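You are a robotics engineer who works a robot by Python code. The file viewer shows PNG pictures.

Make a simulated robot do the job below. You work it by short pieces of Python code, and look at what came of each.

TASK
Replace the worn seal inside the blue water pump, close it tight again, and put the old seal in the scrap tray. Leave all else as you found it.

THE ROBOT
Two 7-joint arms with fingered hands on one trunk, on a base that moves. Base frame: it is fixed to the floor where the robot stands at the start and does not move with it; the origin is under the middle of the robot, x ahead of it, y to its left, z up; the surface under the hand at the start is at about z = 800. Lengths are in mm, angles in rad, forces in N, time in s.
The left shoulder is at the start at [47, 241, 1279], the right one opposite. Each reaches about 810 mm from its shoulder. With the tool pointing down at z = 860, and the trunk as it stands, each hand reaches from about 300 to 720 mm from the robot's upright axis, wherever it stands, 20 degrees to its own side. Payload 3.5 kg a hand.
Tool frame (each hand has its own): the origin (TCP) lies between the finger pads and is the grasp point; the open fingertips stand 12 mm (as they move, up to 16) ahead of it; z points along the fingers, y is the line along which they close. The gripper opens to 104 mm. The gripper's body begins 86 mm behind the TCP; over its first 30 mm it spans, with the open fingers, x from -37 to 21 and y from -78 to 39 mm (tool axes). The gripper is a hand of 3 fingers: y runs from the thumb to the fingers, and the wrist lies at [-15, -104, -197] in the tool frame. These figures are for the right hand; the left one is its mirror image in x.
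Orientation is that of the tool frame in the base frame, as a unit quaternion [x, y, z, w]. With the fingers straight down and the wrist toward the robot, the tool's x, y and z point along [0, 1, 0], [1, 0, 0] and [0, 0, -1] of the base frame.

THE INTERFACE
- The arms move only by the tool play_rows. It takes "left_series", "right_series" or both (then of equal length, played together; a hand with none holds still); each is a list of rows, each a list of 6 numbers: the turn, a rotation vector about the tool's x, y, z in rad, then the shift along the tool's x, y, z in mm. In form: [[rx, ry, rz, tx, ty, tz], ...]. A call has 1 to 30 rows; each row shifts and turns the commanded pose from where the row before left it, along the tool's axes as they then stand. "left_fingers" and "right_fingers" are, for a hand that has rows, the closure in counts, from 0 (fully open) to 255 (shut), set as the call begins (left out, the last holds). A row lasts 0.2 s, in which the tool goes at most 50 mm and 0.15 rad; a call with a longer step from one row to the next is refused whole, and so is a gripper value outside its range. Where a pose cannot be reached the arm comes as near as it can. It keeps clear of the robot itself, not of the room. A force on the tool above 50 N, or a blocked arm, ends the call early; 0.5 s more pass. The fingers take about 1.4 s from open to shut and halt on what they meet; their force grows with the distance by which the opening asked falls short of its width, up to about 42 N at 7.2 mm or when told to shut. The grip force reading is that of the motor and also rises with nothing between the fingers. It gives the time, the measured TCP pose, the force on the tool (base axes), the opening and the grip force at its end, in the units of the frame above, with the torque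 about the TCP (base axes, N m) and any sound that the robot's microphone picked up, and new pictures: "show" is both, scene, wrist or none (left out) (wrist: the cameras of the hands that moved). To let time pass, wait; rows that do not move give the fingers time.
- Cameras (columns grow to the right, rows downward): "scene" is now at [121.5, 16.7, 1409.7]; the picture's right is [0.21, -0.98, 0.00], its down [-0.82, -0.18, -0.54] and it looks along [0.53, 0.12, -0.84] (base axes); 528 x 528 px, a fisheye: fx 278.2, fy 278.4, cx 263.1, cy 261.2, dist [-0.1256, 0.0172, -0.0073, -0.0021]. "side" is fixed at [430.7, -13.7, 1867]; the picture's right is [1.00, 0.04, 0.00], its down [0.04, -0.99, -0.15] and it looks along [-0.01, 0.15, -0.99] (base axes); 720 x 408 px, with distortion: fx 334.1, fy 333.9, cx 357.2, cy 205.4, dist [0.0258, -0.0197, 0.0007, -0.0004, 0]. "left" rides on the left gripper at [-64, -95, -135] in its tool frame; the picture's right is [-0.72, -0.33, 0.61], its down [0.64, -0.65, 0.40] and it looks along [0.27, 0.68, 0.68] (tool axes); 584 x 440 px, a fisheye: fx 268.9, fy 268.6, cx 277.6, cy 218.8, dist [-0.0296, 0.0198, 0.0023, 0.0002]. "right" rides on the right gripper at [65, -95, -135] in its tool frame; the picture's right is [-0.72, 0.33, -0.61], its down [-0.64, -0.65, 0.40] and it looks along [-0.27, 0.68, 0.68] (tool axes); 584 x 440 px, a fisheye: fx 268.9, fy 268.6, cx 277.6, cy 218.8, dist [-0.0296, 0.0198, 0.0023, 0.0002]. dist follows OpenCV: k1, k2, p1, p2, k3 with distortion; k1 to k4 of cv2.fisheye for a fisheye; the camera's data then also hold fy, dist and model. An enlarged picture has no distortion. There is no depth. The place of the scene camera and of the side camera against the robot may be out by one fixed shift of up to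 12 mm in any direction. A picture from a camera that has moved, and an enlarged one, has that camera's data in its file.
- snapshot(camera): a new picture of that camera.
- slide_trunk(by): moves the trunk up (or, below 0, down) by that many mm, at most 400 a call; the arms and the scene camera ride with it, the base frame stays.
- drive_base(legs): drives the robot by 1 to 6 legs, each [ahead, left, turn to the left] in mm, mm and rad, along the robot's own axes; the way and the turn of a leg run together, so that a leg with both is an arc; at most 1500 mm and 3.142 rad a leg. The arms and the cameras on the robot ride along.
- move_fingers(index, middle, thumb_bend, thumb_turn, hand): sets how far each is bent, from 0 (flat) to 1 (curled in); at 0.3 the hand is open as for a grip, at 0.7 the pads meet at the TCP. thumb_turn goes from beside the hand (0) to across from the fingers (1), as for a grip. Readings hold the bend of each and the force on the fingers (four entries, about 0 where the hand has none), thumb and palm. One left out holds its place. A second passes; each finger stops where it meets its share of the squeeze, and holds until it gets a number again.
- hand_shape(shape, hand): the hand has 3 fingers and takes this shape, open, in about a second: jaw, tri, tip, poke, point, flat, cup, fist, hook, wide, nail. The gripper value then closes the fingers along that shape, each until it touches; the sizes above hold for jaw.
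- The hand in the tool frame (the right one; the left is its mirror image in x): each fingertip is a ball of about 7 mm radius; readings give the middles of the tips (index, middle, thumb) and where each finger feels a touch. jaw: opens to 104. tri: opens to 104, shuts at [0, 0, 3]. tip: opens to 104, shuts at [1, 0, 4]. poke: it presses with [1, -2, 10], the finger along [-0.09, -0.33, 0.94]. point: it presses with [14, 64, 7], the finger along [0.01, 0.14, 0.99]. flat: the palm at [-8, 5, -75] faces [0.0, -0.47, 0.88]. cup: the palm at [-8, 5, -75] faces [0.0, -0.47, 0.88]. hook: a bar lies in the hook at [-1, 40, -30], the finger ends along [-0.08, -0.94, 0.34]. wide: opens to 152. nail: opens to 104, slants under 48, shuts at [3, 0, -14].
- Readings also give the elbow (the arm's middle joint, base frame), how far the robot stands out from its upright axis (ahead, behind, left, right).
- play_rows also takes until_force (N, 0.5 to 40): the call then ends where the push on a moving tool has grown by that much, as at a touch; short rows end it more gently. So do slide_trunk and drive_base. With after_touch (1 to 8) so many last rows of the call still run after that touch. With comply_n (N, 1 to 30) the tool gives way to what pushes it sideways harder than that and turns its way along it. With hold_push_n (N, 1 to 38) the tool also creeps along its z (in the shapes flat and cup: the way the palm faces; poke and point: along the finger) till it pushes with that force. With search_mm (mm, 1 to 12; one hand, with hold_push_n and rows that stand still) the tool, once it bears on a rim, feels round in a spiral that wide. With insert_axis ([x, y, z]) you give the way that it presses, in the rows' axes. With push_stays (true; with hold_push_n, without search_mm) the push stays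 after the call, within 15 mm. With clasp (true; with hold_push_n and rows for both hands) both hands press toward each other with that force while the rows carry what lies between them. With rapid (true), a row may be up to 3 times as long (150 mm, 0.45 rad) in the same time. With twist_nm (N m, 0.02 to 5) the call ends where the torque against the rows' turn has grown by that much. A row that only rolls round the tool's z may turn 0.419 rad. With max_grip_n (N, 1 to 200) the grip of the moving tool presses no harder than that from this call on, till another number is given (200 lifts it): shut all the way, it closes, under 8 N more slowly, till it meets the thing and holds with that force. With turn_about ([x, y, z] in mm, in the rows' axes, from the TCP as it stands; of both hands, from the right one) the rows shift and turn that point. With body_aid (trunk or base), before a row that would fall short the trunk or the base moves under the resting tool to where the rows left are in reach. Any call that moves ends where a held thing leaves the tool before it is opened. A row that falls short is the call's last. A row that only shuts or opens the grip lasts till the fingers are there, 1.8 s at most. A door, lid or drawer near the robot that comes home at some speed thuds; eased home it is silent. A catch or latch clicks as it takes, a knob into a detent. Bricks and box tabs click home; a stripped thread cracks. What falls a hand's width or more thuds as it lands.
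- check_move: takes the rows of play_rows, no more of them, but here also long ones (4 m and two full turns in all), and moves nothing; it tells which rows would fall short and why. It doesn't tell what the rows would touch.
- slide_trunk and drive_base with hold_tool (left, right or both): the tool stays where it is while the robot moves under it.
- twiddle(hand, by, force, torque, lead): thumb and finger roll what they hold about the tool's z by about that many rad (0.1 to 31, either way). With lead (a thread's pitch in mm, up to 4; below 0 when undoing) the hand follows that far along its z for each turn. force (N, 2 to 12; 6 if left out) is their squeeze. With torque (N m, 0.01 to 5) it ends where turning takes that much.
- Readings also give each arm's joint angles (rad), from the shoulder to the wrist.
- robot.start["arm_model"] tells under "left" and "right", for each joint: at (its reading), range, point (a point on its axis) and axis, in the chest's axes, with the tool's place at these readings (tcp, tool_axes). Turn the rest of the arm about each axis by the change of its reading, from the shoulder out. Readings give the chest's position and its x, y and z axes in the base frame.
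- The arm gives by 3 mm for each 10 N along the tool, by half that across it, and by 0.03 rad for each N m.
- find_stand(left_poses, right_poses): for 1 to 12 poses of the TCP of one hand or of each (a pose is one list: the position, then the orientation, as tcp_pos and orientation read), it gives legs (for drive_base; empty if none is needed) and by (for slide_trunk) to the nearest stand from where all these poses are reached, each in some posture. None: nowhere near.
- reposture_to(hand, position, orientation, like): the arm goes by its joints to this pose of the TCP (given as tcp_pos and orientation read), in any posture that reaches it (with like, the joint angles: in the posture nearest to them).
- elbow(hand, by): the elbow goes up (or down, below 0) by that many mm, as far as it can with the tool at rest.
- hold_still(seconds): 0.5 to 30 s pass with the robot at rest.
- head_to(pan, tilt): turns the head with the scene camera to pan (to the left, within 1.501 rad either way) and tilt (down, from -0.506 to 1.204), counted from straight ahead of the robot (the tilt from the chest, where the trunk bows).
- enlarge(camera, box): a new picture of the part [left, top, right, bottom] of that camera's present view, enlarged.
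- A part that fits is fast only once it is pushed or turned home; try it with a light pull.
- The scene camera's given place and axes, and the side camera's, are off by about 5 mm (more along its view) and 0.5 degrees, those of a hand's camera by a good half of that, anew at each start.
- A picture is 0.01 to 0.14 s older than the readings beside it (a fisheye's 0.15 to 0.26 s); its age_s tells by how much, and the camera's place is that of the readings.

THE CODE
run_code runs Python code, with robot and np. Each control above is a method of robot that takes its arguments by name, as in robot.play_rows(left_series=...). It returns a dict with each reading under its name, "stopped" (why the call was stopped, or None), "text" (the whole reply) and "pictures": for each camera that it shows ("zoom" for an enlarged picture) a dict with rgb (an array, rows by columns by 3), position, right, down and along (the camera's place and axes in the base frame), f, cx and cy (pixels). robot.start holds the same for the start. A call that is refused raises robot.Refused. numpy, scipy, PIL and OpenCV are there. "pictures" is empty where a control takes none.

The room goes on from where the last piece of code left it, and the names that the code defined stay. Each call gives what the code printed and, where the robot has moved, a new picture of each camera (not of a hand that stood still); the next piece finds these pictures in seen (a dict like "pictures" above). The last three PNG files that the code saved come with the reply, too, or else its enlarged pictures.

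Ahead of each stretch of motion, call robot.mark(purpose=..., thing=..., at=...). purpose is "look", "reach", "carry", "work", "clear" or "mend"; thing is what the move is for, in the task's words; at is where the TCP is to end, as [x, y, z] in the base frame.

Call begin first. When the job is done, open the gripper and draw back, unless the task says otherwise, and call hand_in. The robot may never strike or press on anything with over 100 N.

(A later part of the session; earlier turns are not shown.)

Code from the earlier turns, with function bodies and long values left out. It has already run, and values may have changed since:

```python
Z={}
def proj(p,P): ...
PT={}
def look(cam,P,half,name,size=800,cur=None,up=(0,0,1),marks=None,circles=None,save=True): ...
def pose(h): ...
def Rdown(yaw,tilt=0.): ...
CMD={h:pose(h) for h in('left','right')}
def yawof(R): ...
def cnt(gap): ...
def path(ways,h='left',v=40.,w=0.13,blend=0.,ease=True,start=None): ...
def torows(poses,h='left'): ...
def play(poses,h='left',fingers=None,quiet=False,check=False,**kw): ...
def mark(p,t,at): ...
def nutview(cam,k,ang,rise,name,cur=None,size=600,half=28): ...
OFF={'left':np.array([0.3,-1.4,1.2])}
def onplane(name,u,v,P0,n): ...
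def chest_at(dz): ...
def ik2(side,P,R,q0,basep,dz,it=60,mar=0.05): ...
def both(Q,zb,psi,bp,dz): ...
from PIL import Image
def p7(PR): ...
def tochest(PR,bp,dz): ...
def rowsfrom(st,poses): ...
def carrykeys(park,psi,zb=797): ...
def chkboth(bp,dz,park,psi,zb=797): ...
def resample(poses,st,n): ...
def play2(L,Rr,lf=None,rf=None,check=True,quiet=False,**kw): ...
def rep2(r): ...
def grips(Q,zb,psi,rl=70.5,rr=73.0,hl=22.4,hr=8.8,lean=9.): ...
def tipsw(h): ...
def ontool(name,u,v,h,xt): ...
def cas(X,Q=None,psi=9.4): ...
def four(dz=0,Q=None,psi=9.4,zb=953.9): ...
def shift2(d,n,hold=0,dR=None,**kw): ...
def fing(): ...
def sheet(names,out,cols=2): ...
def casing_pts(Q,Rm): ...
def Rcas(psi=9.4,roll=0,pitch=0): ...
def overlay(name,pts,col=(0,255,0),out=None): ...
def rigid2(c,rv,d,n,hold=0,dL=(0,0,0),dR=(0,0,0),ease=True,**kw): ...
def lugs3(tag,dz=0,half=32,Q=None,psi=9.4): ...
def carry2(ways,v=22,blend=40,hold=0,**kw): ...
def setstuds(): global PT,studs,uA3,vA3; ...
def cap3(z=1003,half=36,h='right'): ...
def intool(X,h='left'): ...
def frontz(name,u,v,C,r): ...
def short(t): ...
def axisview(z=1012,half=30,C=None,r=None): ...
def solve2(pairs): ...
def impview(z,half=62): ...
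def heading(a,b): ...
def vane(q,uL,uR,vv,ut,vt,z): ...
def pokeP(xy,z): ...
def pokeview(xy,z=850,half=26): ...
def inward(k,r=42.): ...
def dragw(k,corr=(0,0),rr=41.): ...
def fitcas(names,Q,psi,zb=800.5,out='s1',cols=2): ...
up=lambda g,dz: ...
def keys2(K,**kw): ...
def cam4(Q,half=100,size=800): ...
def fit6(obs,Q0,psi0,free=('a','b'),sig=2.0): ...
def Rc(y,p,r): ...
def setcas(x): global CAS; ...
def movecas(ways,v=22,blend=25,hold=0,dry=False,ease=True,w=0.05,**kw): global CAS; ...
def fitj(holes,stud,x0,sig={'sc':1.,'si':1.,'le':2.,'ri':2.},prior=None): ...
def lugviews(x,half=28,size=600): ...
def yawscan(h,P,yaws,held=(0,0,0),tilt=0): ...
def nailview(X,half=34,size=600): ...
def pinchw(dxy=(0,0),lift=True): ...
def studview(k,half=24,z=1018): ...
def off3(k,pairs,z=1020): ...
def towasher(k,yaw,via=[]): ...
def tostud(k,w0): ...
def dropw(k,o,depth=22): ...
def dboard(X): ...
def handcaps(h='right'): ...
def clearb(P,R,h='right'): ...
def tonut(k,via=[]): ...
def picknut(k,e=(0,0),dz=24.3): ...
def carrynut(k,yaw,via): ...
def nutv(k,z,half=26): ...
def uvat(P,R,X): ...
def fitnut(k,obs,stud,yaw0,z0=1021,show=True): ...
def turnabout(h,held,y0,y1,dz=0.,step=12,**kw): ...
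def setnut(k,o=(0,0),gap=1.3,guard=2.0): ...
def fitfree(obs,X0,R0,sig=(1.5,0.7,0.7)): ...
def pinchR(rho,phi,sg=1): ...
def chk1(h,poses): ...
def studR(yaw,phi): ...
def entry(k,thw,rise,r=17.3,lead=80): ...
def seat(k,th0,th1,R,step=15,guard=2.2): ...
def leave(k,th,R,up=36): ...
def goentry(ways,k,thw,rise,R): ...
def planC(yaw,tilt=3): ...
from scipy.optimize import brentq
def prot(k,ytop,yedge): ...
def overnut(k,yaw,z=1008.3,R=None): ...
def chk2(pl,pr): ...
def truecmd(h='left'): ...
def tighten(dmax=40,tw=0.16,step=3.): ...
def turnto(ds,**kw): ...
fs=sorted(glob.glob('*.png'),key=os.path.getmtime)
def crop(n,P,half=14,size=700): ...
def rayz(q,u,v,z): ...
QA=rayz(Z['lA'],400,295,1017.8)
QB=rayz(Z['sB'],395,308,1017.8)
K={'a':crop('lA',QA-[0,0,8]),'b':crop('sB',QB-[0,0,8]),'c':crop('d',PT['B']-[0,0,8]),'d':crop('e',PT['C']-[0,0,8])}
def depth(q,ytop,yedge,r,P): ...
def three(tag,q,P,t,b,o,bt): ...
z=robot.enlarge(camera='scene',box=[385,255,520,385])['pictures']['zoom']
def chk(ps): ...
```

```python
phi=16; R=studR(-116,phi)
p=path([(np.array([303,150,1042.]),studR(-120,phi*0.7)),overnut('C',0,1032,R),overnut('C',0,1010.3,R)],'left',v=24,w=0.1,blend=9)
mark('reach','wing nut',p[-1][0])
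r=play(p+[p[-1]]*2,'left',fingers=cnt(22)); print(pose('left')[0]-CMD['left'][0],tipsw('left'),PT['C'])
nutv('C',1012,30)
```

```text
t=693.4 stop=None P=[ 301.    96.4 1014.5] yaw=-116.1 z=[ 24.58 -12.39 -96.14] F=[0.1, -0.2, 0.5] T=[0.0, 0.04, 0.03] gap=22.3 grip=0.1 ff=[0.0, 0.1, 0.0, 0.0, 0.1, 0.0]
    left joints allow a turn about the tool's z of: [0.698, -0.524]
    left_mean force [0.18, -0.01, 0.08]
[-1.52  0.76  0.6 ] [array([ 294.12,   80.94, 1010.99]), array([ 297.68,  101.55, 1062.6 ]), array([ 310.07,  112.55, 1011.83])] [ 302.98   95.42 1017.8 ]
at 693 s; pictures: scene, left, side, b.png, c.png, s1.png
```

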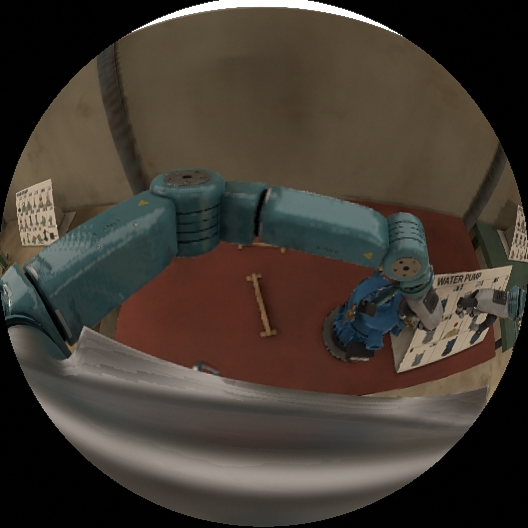

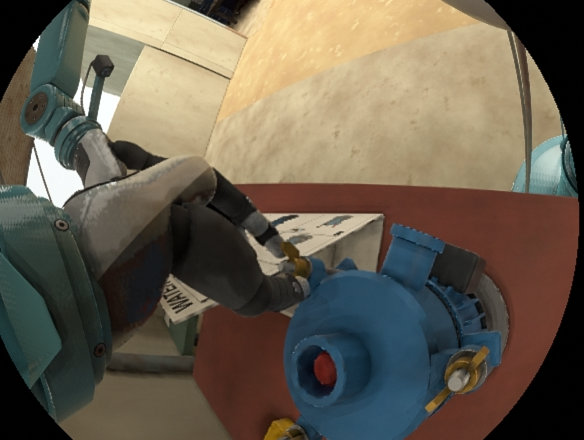

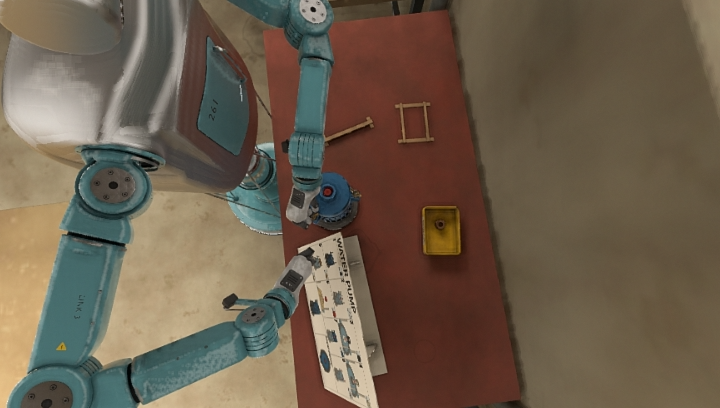

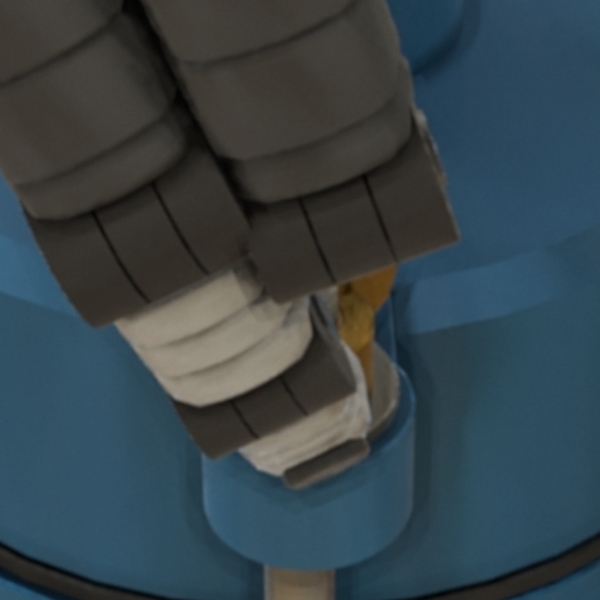

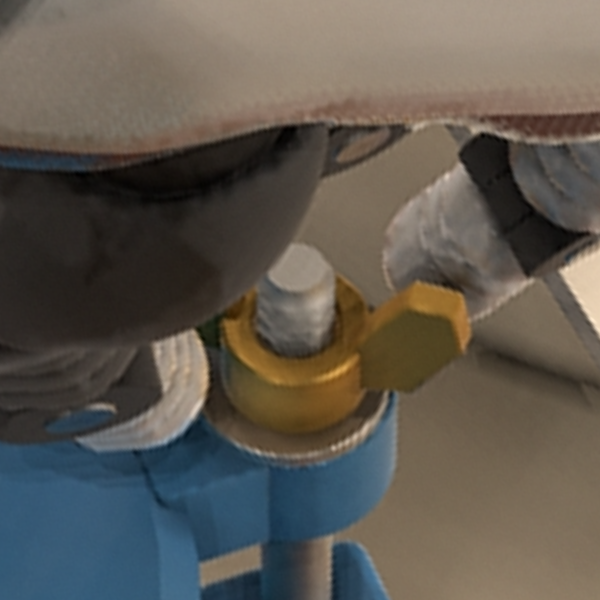

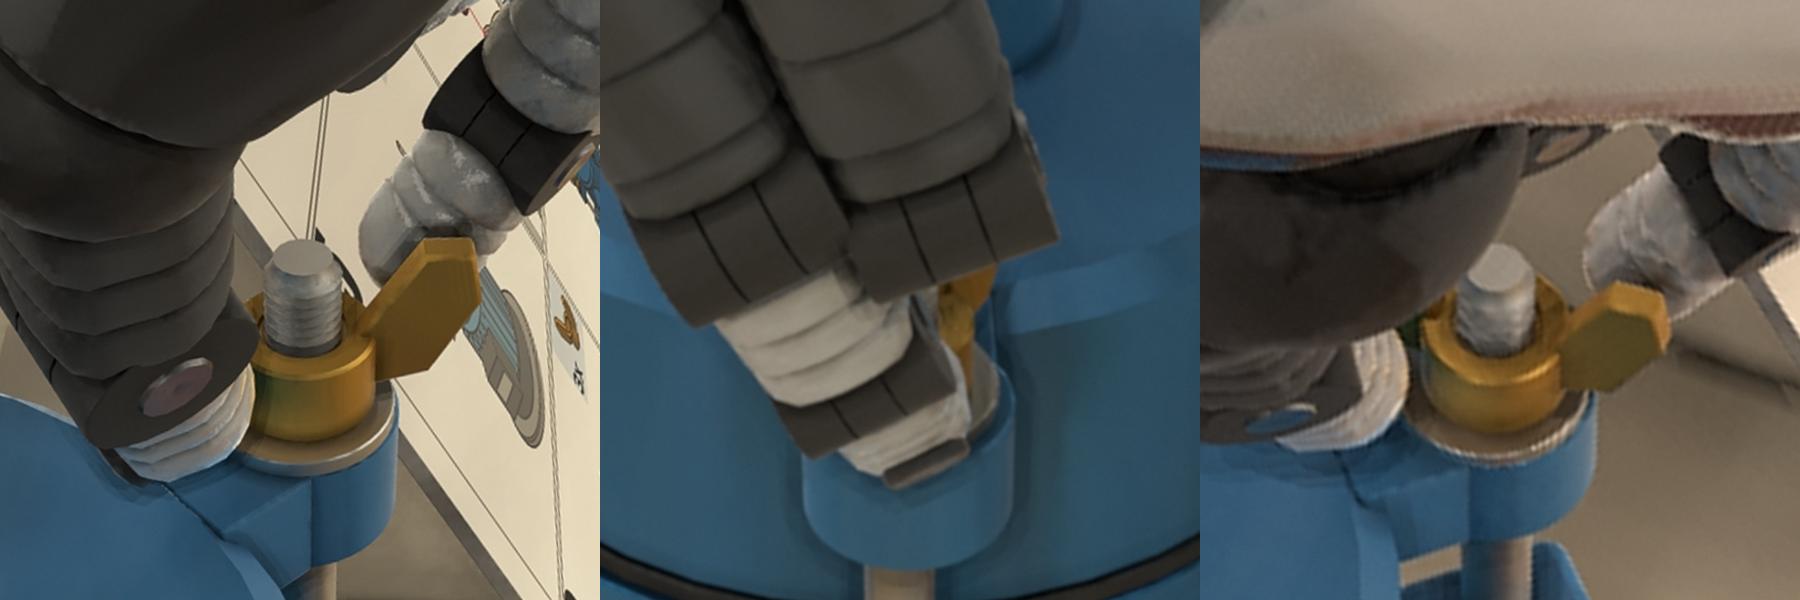

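```python
mark('work','wing nut',CMD['left'][0])
r=turnto([4,8,12,16,20,23,26,29,32,32,32],fingers=cnt(16),twist_nm=0.28)
nutview('right','C',2,0,'a'); nutview('left','C',2,0,'b'); nutview('scene','C',2,0,'c'); sheet(list('abc'),'s1',3)
```

```text
t=696.5 stop=None P=[ 303.7   93.7 1014.2] yaw=-148.0 z=[ 14.68 -23.75 -96.02] F=[2.6, -2.7, 3.1] T=[-0.03, -0.03, 0.1] gap=15.9 grip=0.9 ff=[0.0, 0.0, 0.0, 0.0, 0.0, 0.0]
    left joints allow a turn about the tool's z of: [0.175, -1.047]
    left_mean force [3.26, -2.12, 4.45]
    [[-1.7, 13.5, 2.7], [7.6, -3.1, -51.8], [-0.7, -14.4, 2.1]] [1.208, -0.297, -1.484, 1.082, -1.445, 1.134, 1.696]
at 698 s; pictures: scene, left, side, b.png, c.png, s1.png
```

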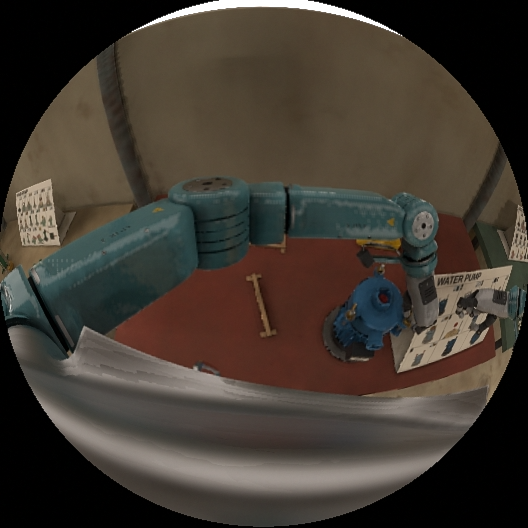

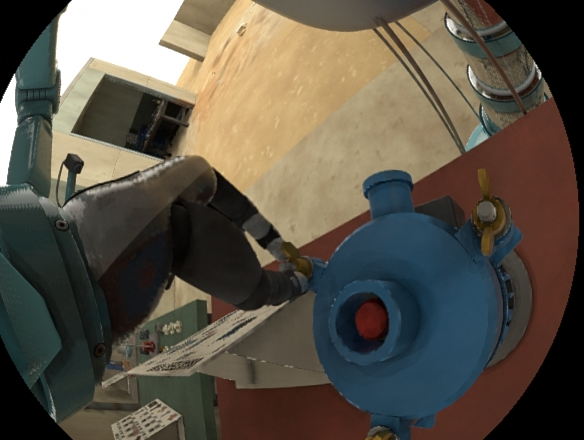

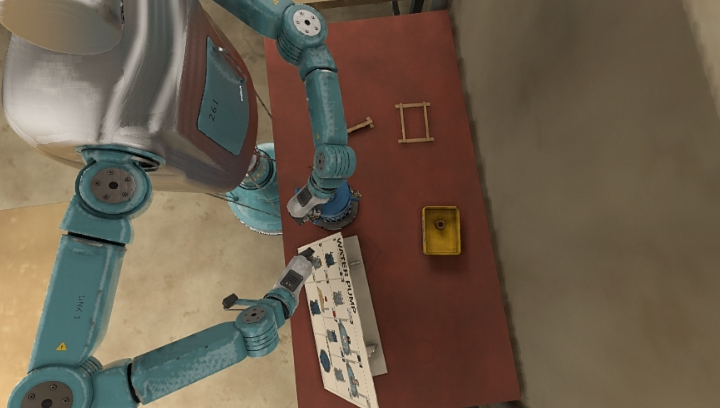

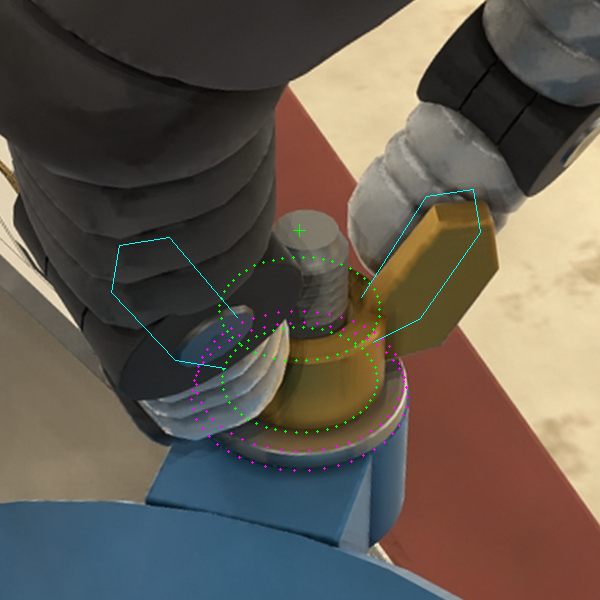

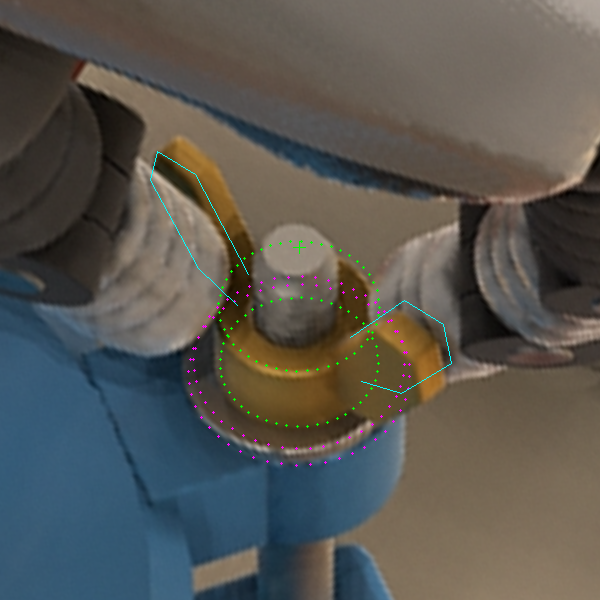

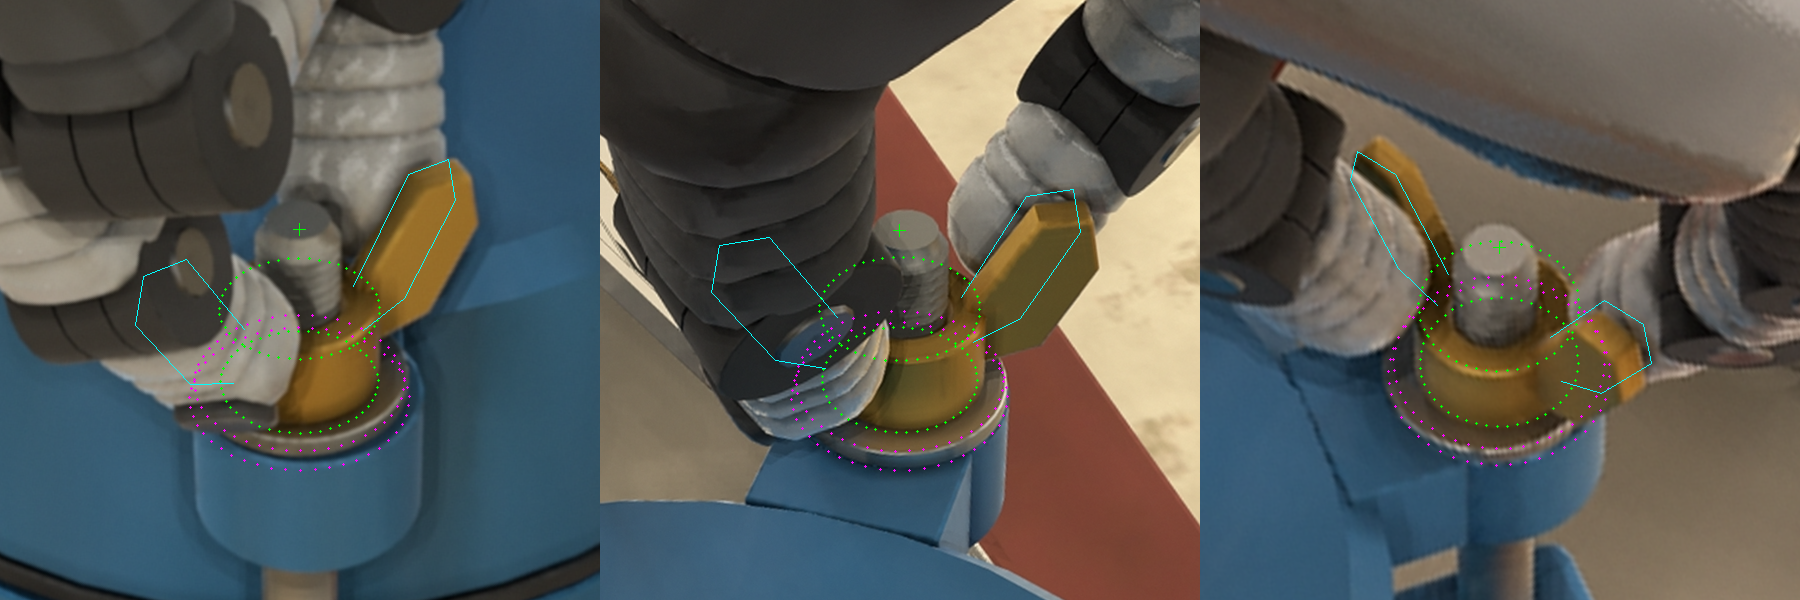

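```python
p=[overnut('C',0,1010.8,studR(-144,16)),overnut('C',0,1013,studR(-140,16))]
p+=path([overnut('C',0,1032,studR(-134,15)),(np.array([308,118,1043.]),studR(-124,11))],'left',v=16,w=0.1,blend=6,start=p[-1])
mark('clear','wing nut',p[-1][0])
r=play(p+[p[-1]],'left',fingers=cnt(24))
nutview('scene','C',-5,0,'c'); nutview('right','C',-5,0,'a'); nutview('scene','B',-193,0,'b'); nutview('right','A',148,0,'d'); sheet(list('acbd'),'s1',2)
for phi in(-12,-18,-24):
  for y0 in(12,):
   for mid_ in((380,165,1050,-85),(400,170,1048,-80),(412,160,1046,-70)):
    R=studR(y0,phi)
    p=path([(np.array(mid_[:3],float),studR(mid_[3],phi*0.6)),overnut('A',0,1040,studR(-25,phi)),overnut('A',0,1032,R),overnut('A',0,1010.5,R)],'left',v=30,w=0.14,blend=10)
    print('A',phi,y0,mid_,len(p),chk(p+[overnut('A',0,1010.5,studR(y,phi)) for y in(-12,-28,-44,-60)]))
```

```text
t=700.2 stop=None P=[ 307.5  118.3 1043.3] yaw=-124.2 z=[ 15.42 -10.78 -98.21] F=[-0.5, 0.1, 0.1] T=[0.03, 0.01, 0.02] gap=24.2 grip=0.0 ff=[0.1, 0.0, 0.1, 0.0, 0.0, 0.0]
    left joints allow a turn about the tool's z of: [0.524, -0.349]
A -12 12 (380, 165, 1050, -85) 21 : row 12 (row 12: joint 2, 3, 7 at its end (1 is at the shoulder); short by 2.0 mm and 0.052 rad; another posture of the arm reaches the last po
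A -12 12 (400, 170, 1048, -80) 20 : row 12 (row 12: joint 2, 3, 7 at its end (1 is at the shoulder); short by 3.0 mm and 0.14 rad; another posture of the arm reaches the last pos
A -12 12 (412, 160, 1046, -70) 20 : row 12 (row 12: joint 2, 3, 7 at its end (1 is at the shoulder); short by 3.0 mm and 0.14 rad; another posture of the arm reaches the last pos
A -18 12 (380, 165, 1050, -85) 21 : row 14 (row 14: joint 2, 3 at its end (1 is at the shoulder); short by 3.0 mm and 0.087 rad; another posture of the arm reaches the last pose;
A -18 12 (400, 170, 1048, -80) 21 : row 14 (row 14: joint 2, 3, 7 at its end (1 is at the shoulder); short by 3.0 mm and 0.105 rad; another posture of the arm reaches the last po
A -18 12 (412, 160, 1046, -70) 21 OK
A -24 12 (380, 165, 1050, -85) 21 OK
A -24 12 (400, 170, 1048, -80) 21 OK
A -24 12 (412, 160, 1046, -70) 21 OK
at 700 s; pictures: scene, left, side, b.png, d.png, s1.png
```

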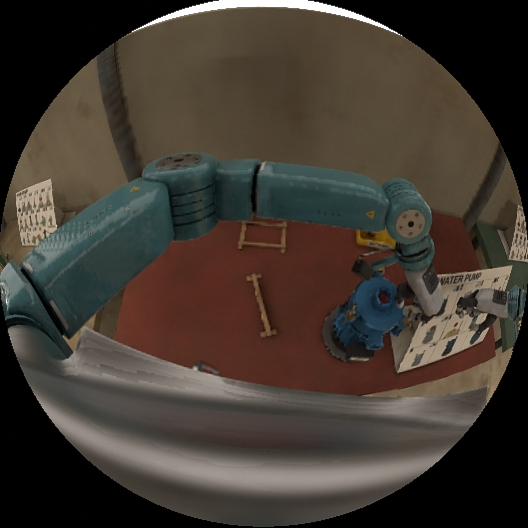

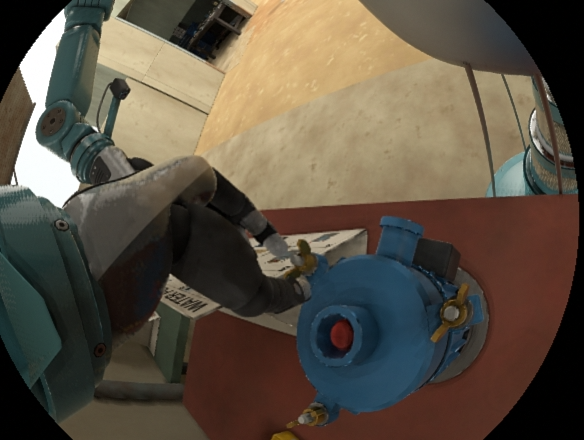

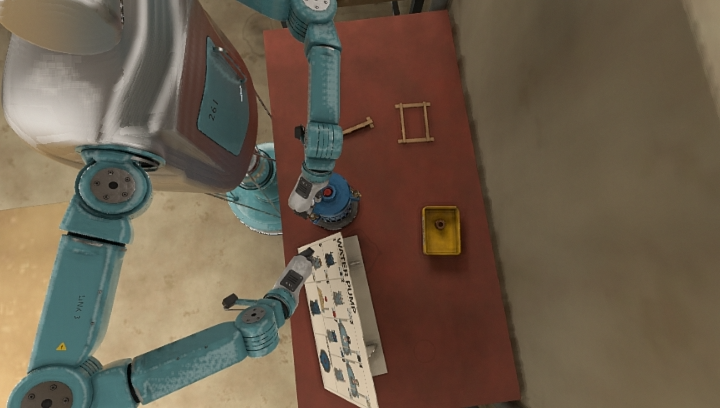

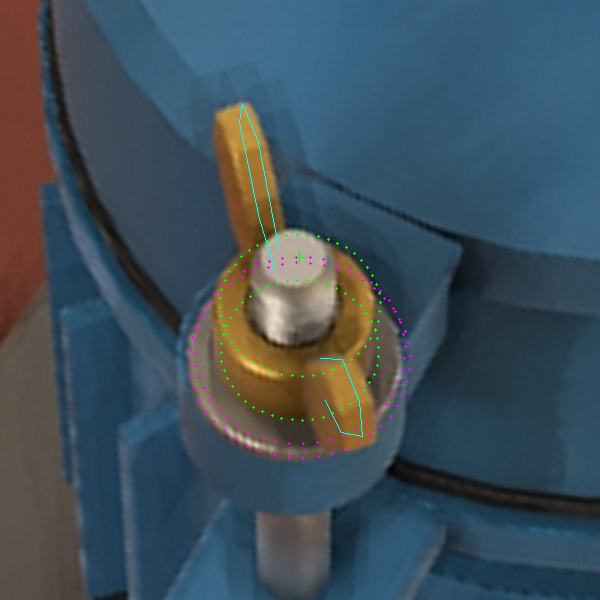

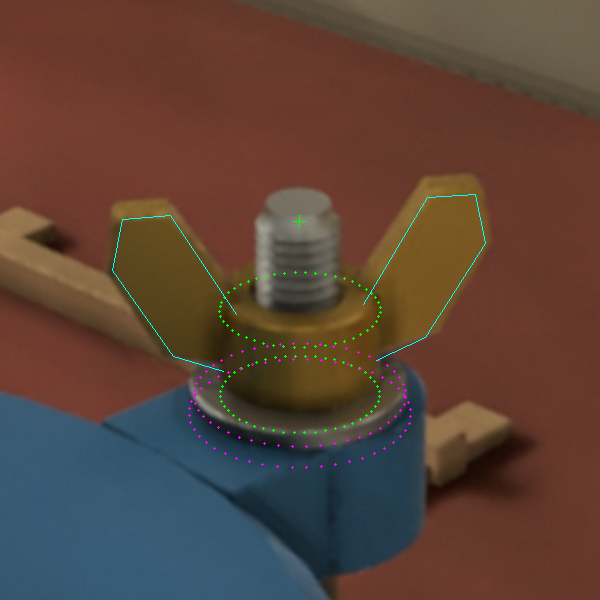

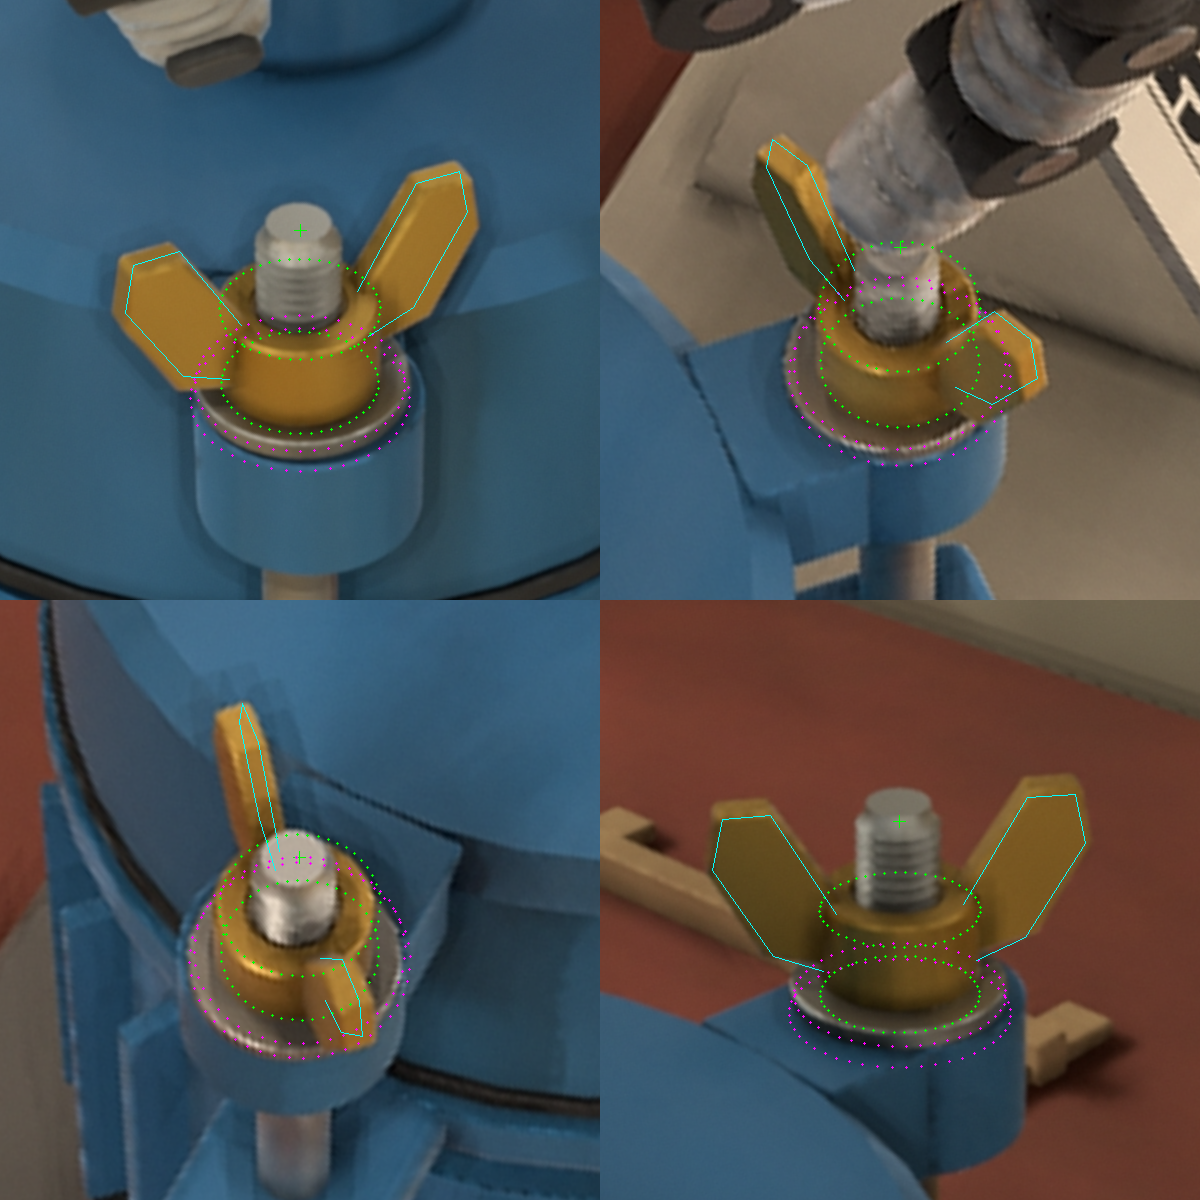

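```python
phi=-22; R=studR(12,phi)
p=path([(np.array([400,170,1048.]),studR(-80,phi*0.6)),overnut('A',0,1040,studR(-25,phi)),overnut('A',0,1032,R),overnut('A',0,1010.3,R)],'left',v=30,w=0.14,blend=10)
c=chk(p+[overnut('A',0,1010.5,studR(y,phi)) for y in(-12,-28,-44,-60,-74)]); print(c,min(min(clearb(*q,'left')) for q in p)); assert c=='OK'
mark('reach','wing nut',p[-1][0])
r=play(p+[p[-1]]*2,'left'); print(pose('left')[0]-CMD['left'][0],tipsw('left'),PT['A'])
nutv('A',1012,30)
```

```text
OK 85
t=705.0 stop=None P=[ 411.7  163.8 1013.2] yaw=12.0 z=[  7.62 -36.73 -92.7 ] F=[-1.2, -0.9, -0.5] T=[0.02, -0.02, -0.02] gap=24.2 grip=0.0 ff=[0.1, 0.0, 0.1, 0.0, 0.1, 0.0]
    left joints allow a turn about the tool's z of: [2.967, -0.873]
    left_mean force [-0.16, -0.44, 0.11]
[-0.52  1.53 -0.25] [array([ 430.62,  165.65, 1009.28]), array([ 402.19,  188.75, 1053.34]), array([ 392.29,  158.89, 1009.99])] [ 412.59  160.5  1017.8 ]
at 705 s; pictures: scene, left, side, b.png, c.png, s1.png
```

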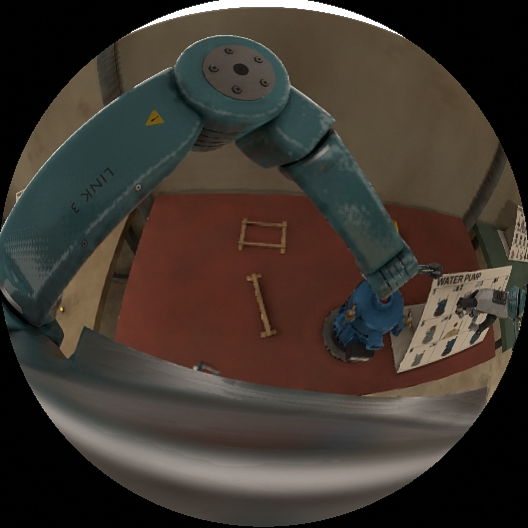

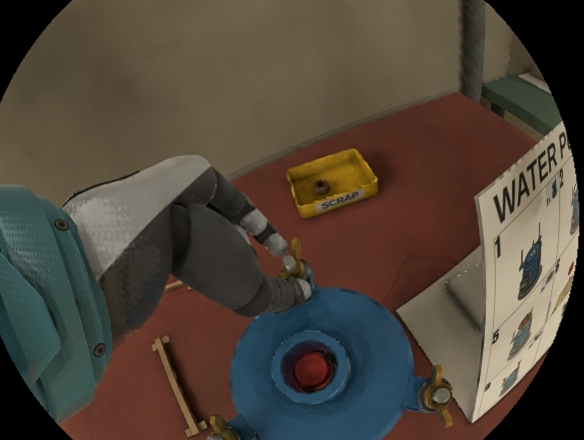

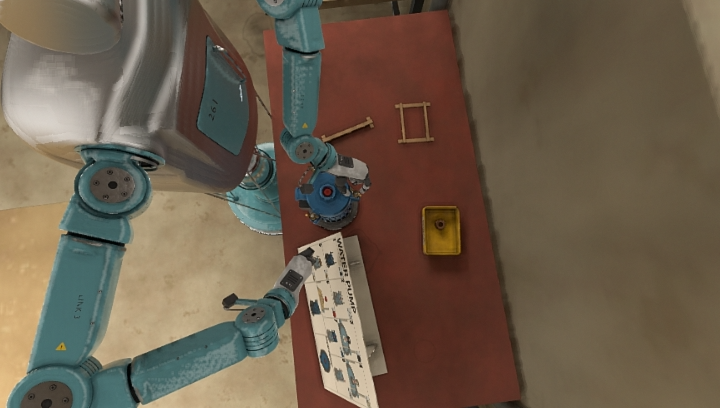

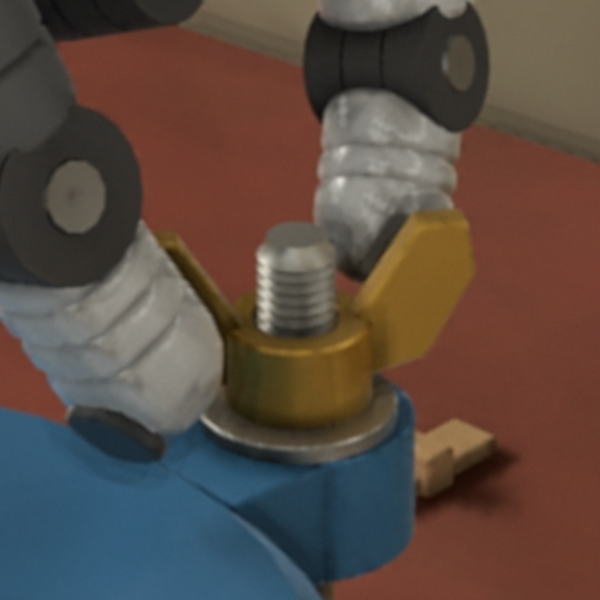

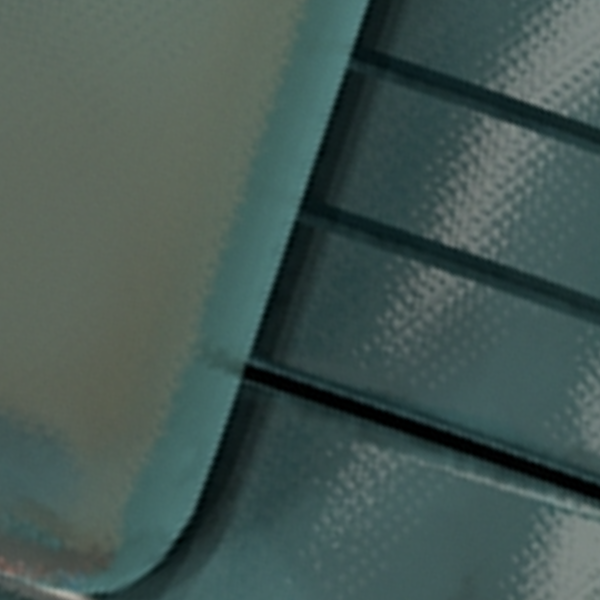

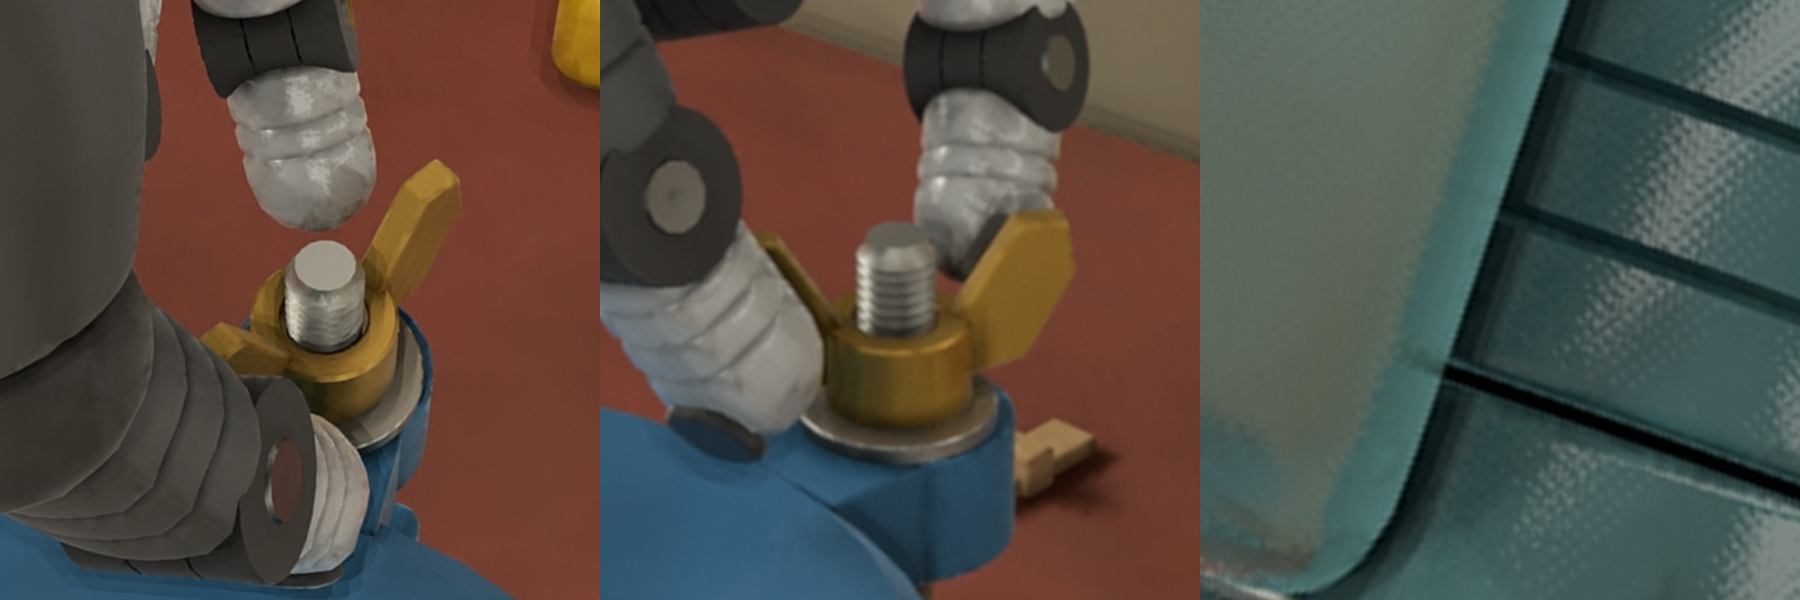

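```python
OFF['left']=np.array([-1.2,1.9,0.])
ps=[overnut('A',0,1010.3,studR(y,phi)) for y in(9,5,1)+tuple(np.arange(-3,-53,-3.5))+(-52,)]
mark('work','wing nut',ps[-1][0])
r=play(ps,'left',fingers=cnt(16),twist_nm=0.28)
if r.get('stopped'): CMD['left']=truecmd('left'); OFF['left']=np.zeros(3)
nutview('right','A',95,0,'a'); nutview('left','A',95,0,'b'); sheet(list('ab'),'s1',2)
```

```text
t=710.1 stop=None P=[ 415.3  161.7 1012.4] yaw=-52.0 z=[-29.23 -23.14 -92.79] F=[1.8, 2.4, -3.5] T=[0.16, -0.14, 0.17] gap=15.1 grip=0.9 ff=[0.0, 0.0, 0.1, 0.0, 0.0, 0.0]
    left joints allow a turn about the tool's z of: [0.873, 0.0]
at 711 s; pictures: scene, left, side, a.png, b.png, s1.png
```

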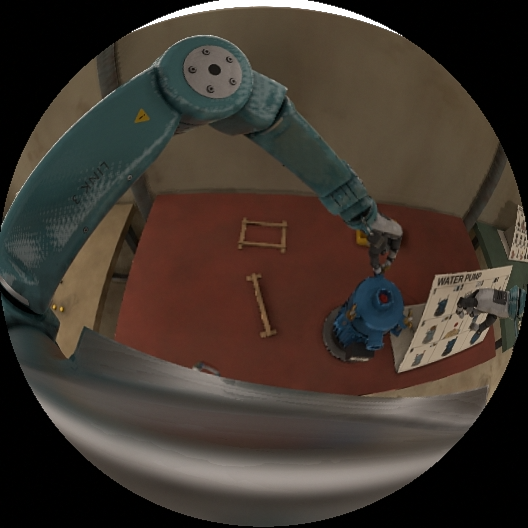

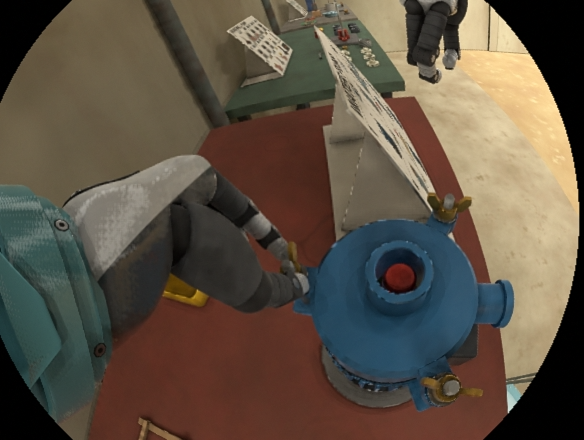

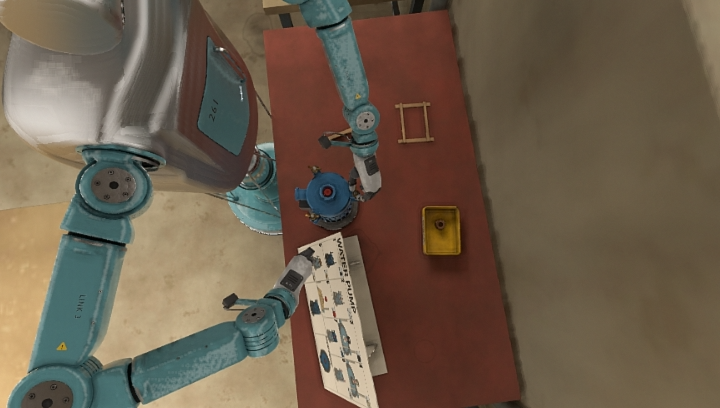

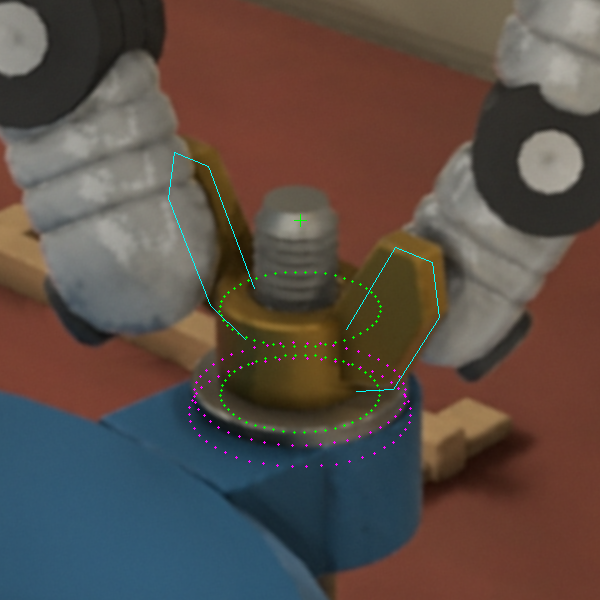

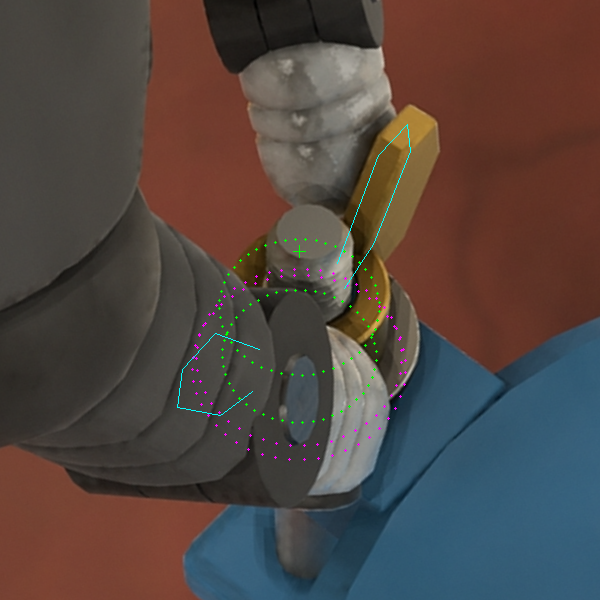

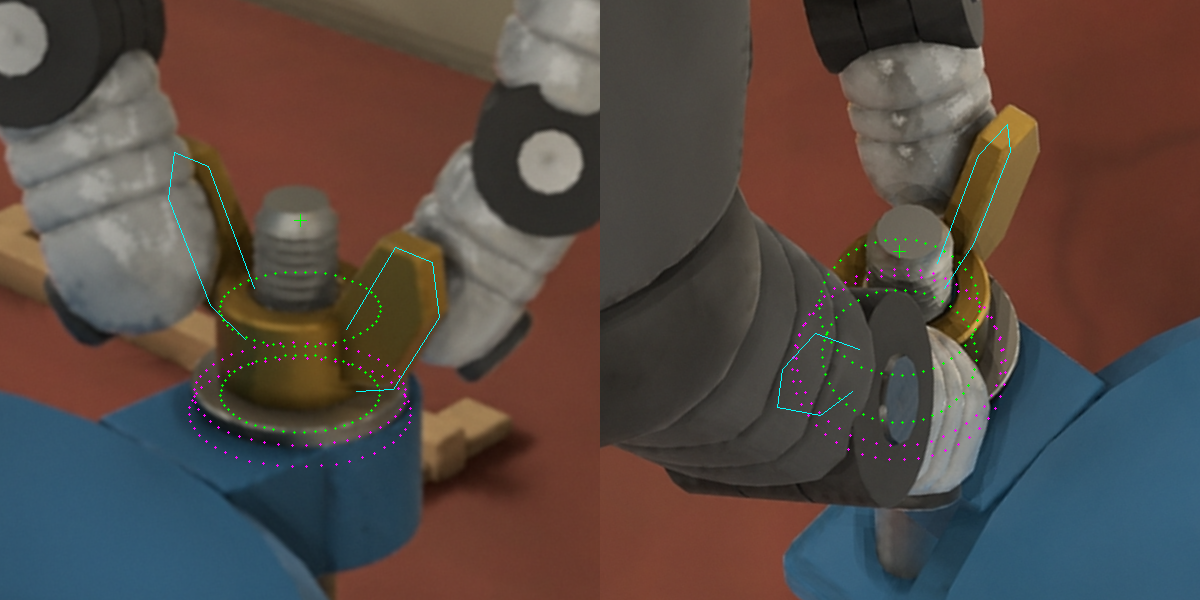

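```python
ps=[overnut('A',0,1010.3,studR(y,phi)) for y in(-55,-58.5,-62,-65.5,-69,-72,-74)]
mark('work','wing nut',ps[-1][0])
r=play(ps,'left',twist_nm=0.28)
if r.get('stopped'): CMD['left']=truecmd('left'); OFF['left']=np.zeros(3)
y=yawof(pose('left')[1])
p=[overnut('A',0,1010.8,studR(y+4,phi)),overnut('A',0,1013,studR(y+8,phi))]
p+=path([overnut('A',0,1032,studR(y+10,phi*0.8)),(np.array([420,190,1050.]),studR(y+8,phi*0.5))],'left',v=18,w=0.1,blend=6,start=p[-1])
mark('clear','wing nut',p[-1][0])
r=play(p+[p[-1]]*2,'left',fingers=cnt(24))
nutview('right','A',71,0,'a'); nutview('scene','A',71,0,'b'); nutview('scene','B',-192,0,'c'); nutview('scene','C',-4,0,'d'); sheet(list('abcd'),'s1',2)
```

```text
t=713.0 stop=None P=[ 417.5  159.7 1012.1] yaw=-73.6 z=[-35.65 -10.1  -92.88] F=[2.4, 2.4, -2.7] T=[-0.09, 0.11, 0.06] gap=15.1 grip=1.1 ff=[0.0, 0.0, 0.0, 0.0, 0.0, 0.0]
    left joints allow a turn about the tool's z of: [0.349, -0.349]
t=715.3 stop=None P=[ 419.1  189.5 1049.7] yaw=-65.9 z=[-17.43  -8.   -98.14] F=[-0.6, -0.3, -0.2] T=[-0.01, 0.0, 0.0] gap=22.0 grip=0.0 ff=[0.0, 0.1, 0.0, 0.1, 0.0, 0.1]
    left joints allow a turn about the tool's z of: [0.873, -0.175]
    left_mean force [-0.26, 0.01, -0.12]
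at 715 s; pictures: scene, left, side, c.png, d.png, s1.png
```

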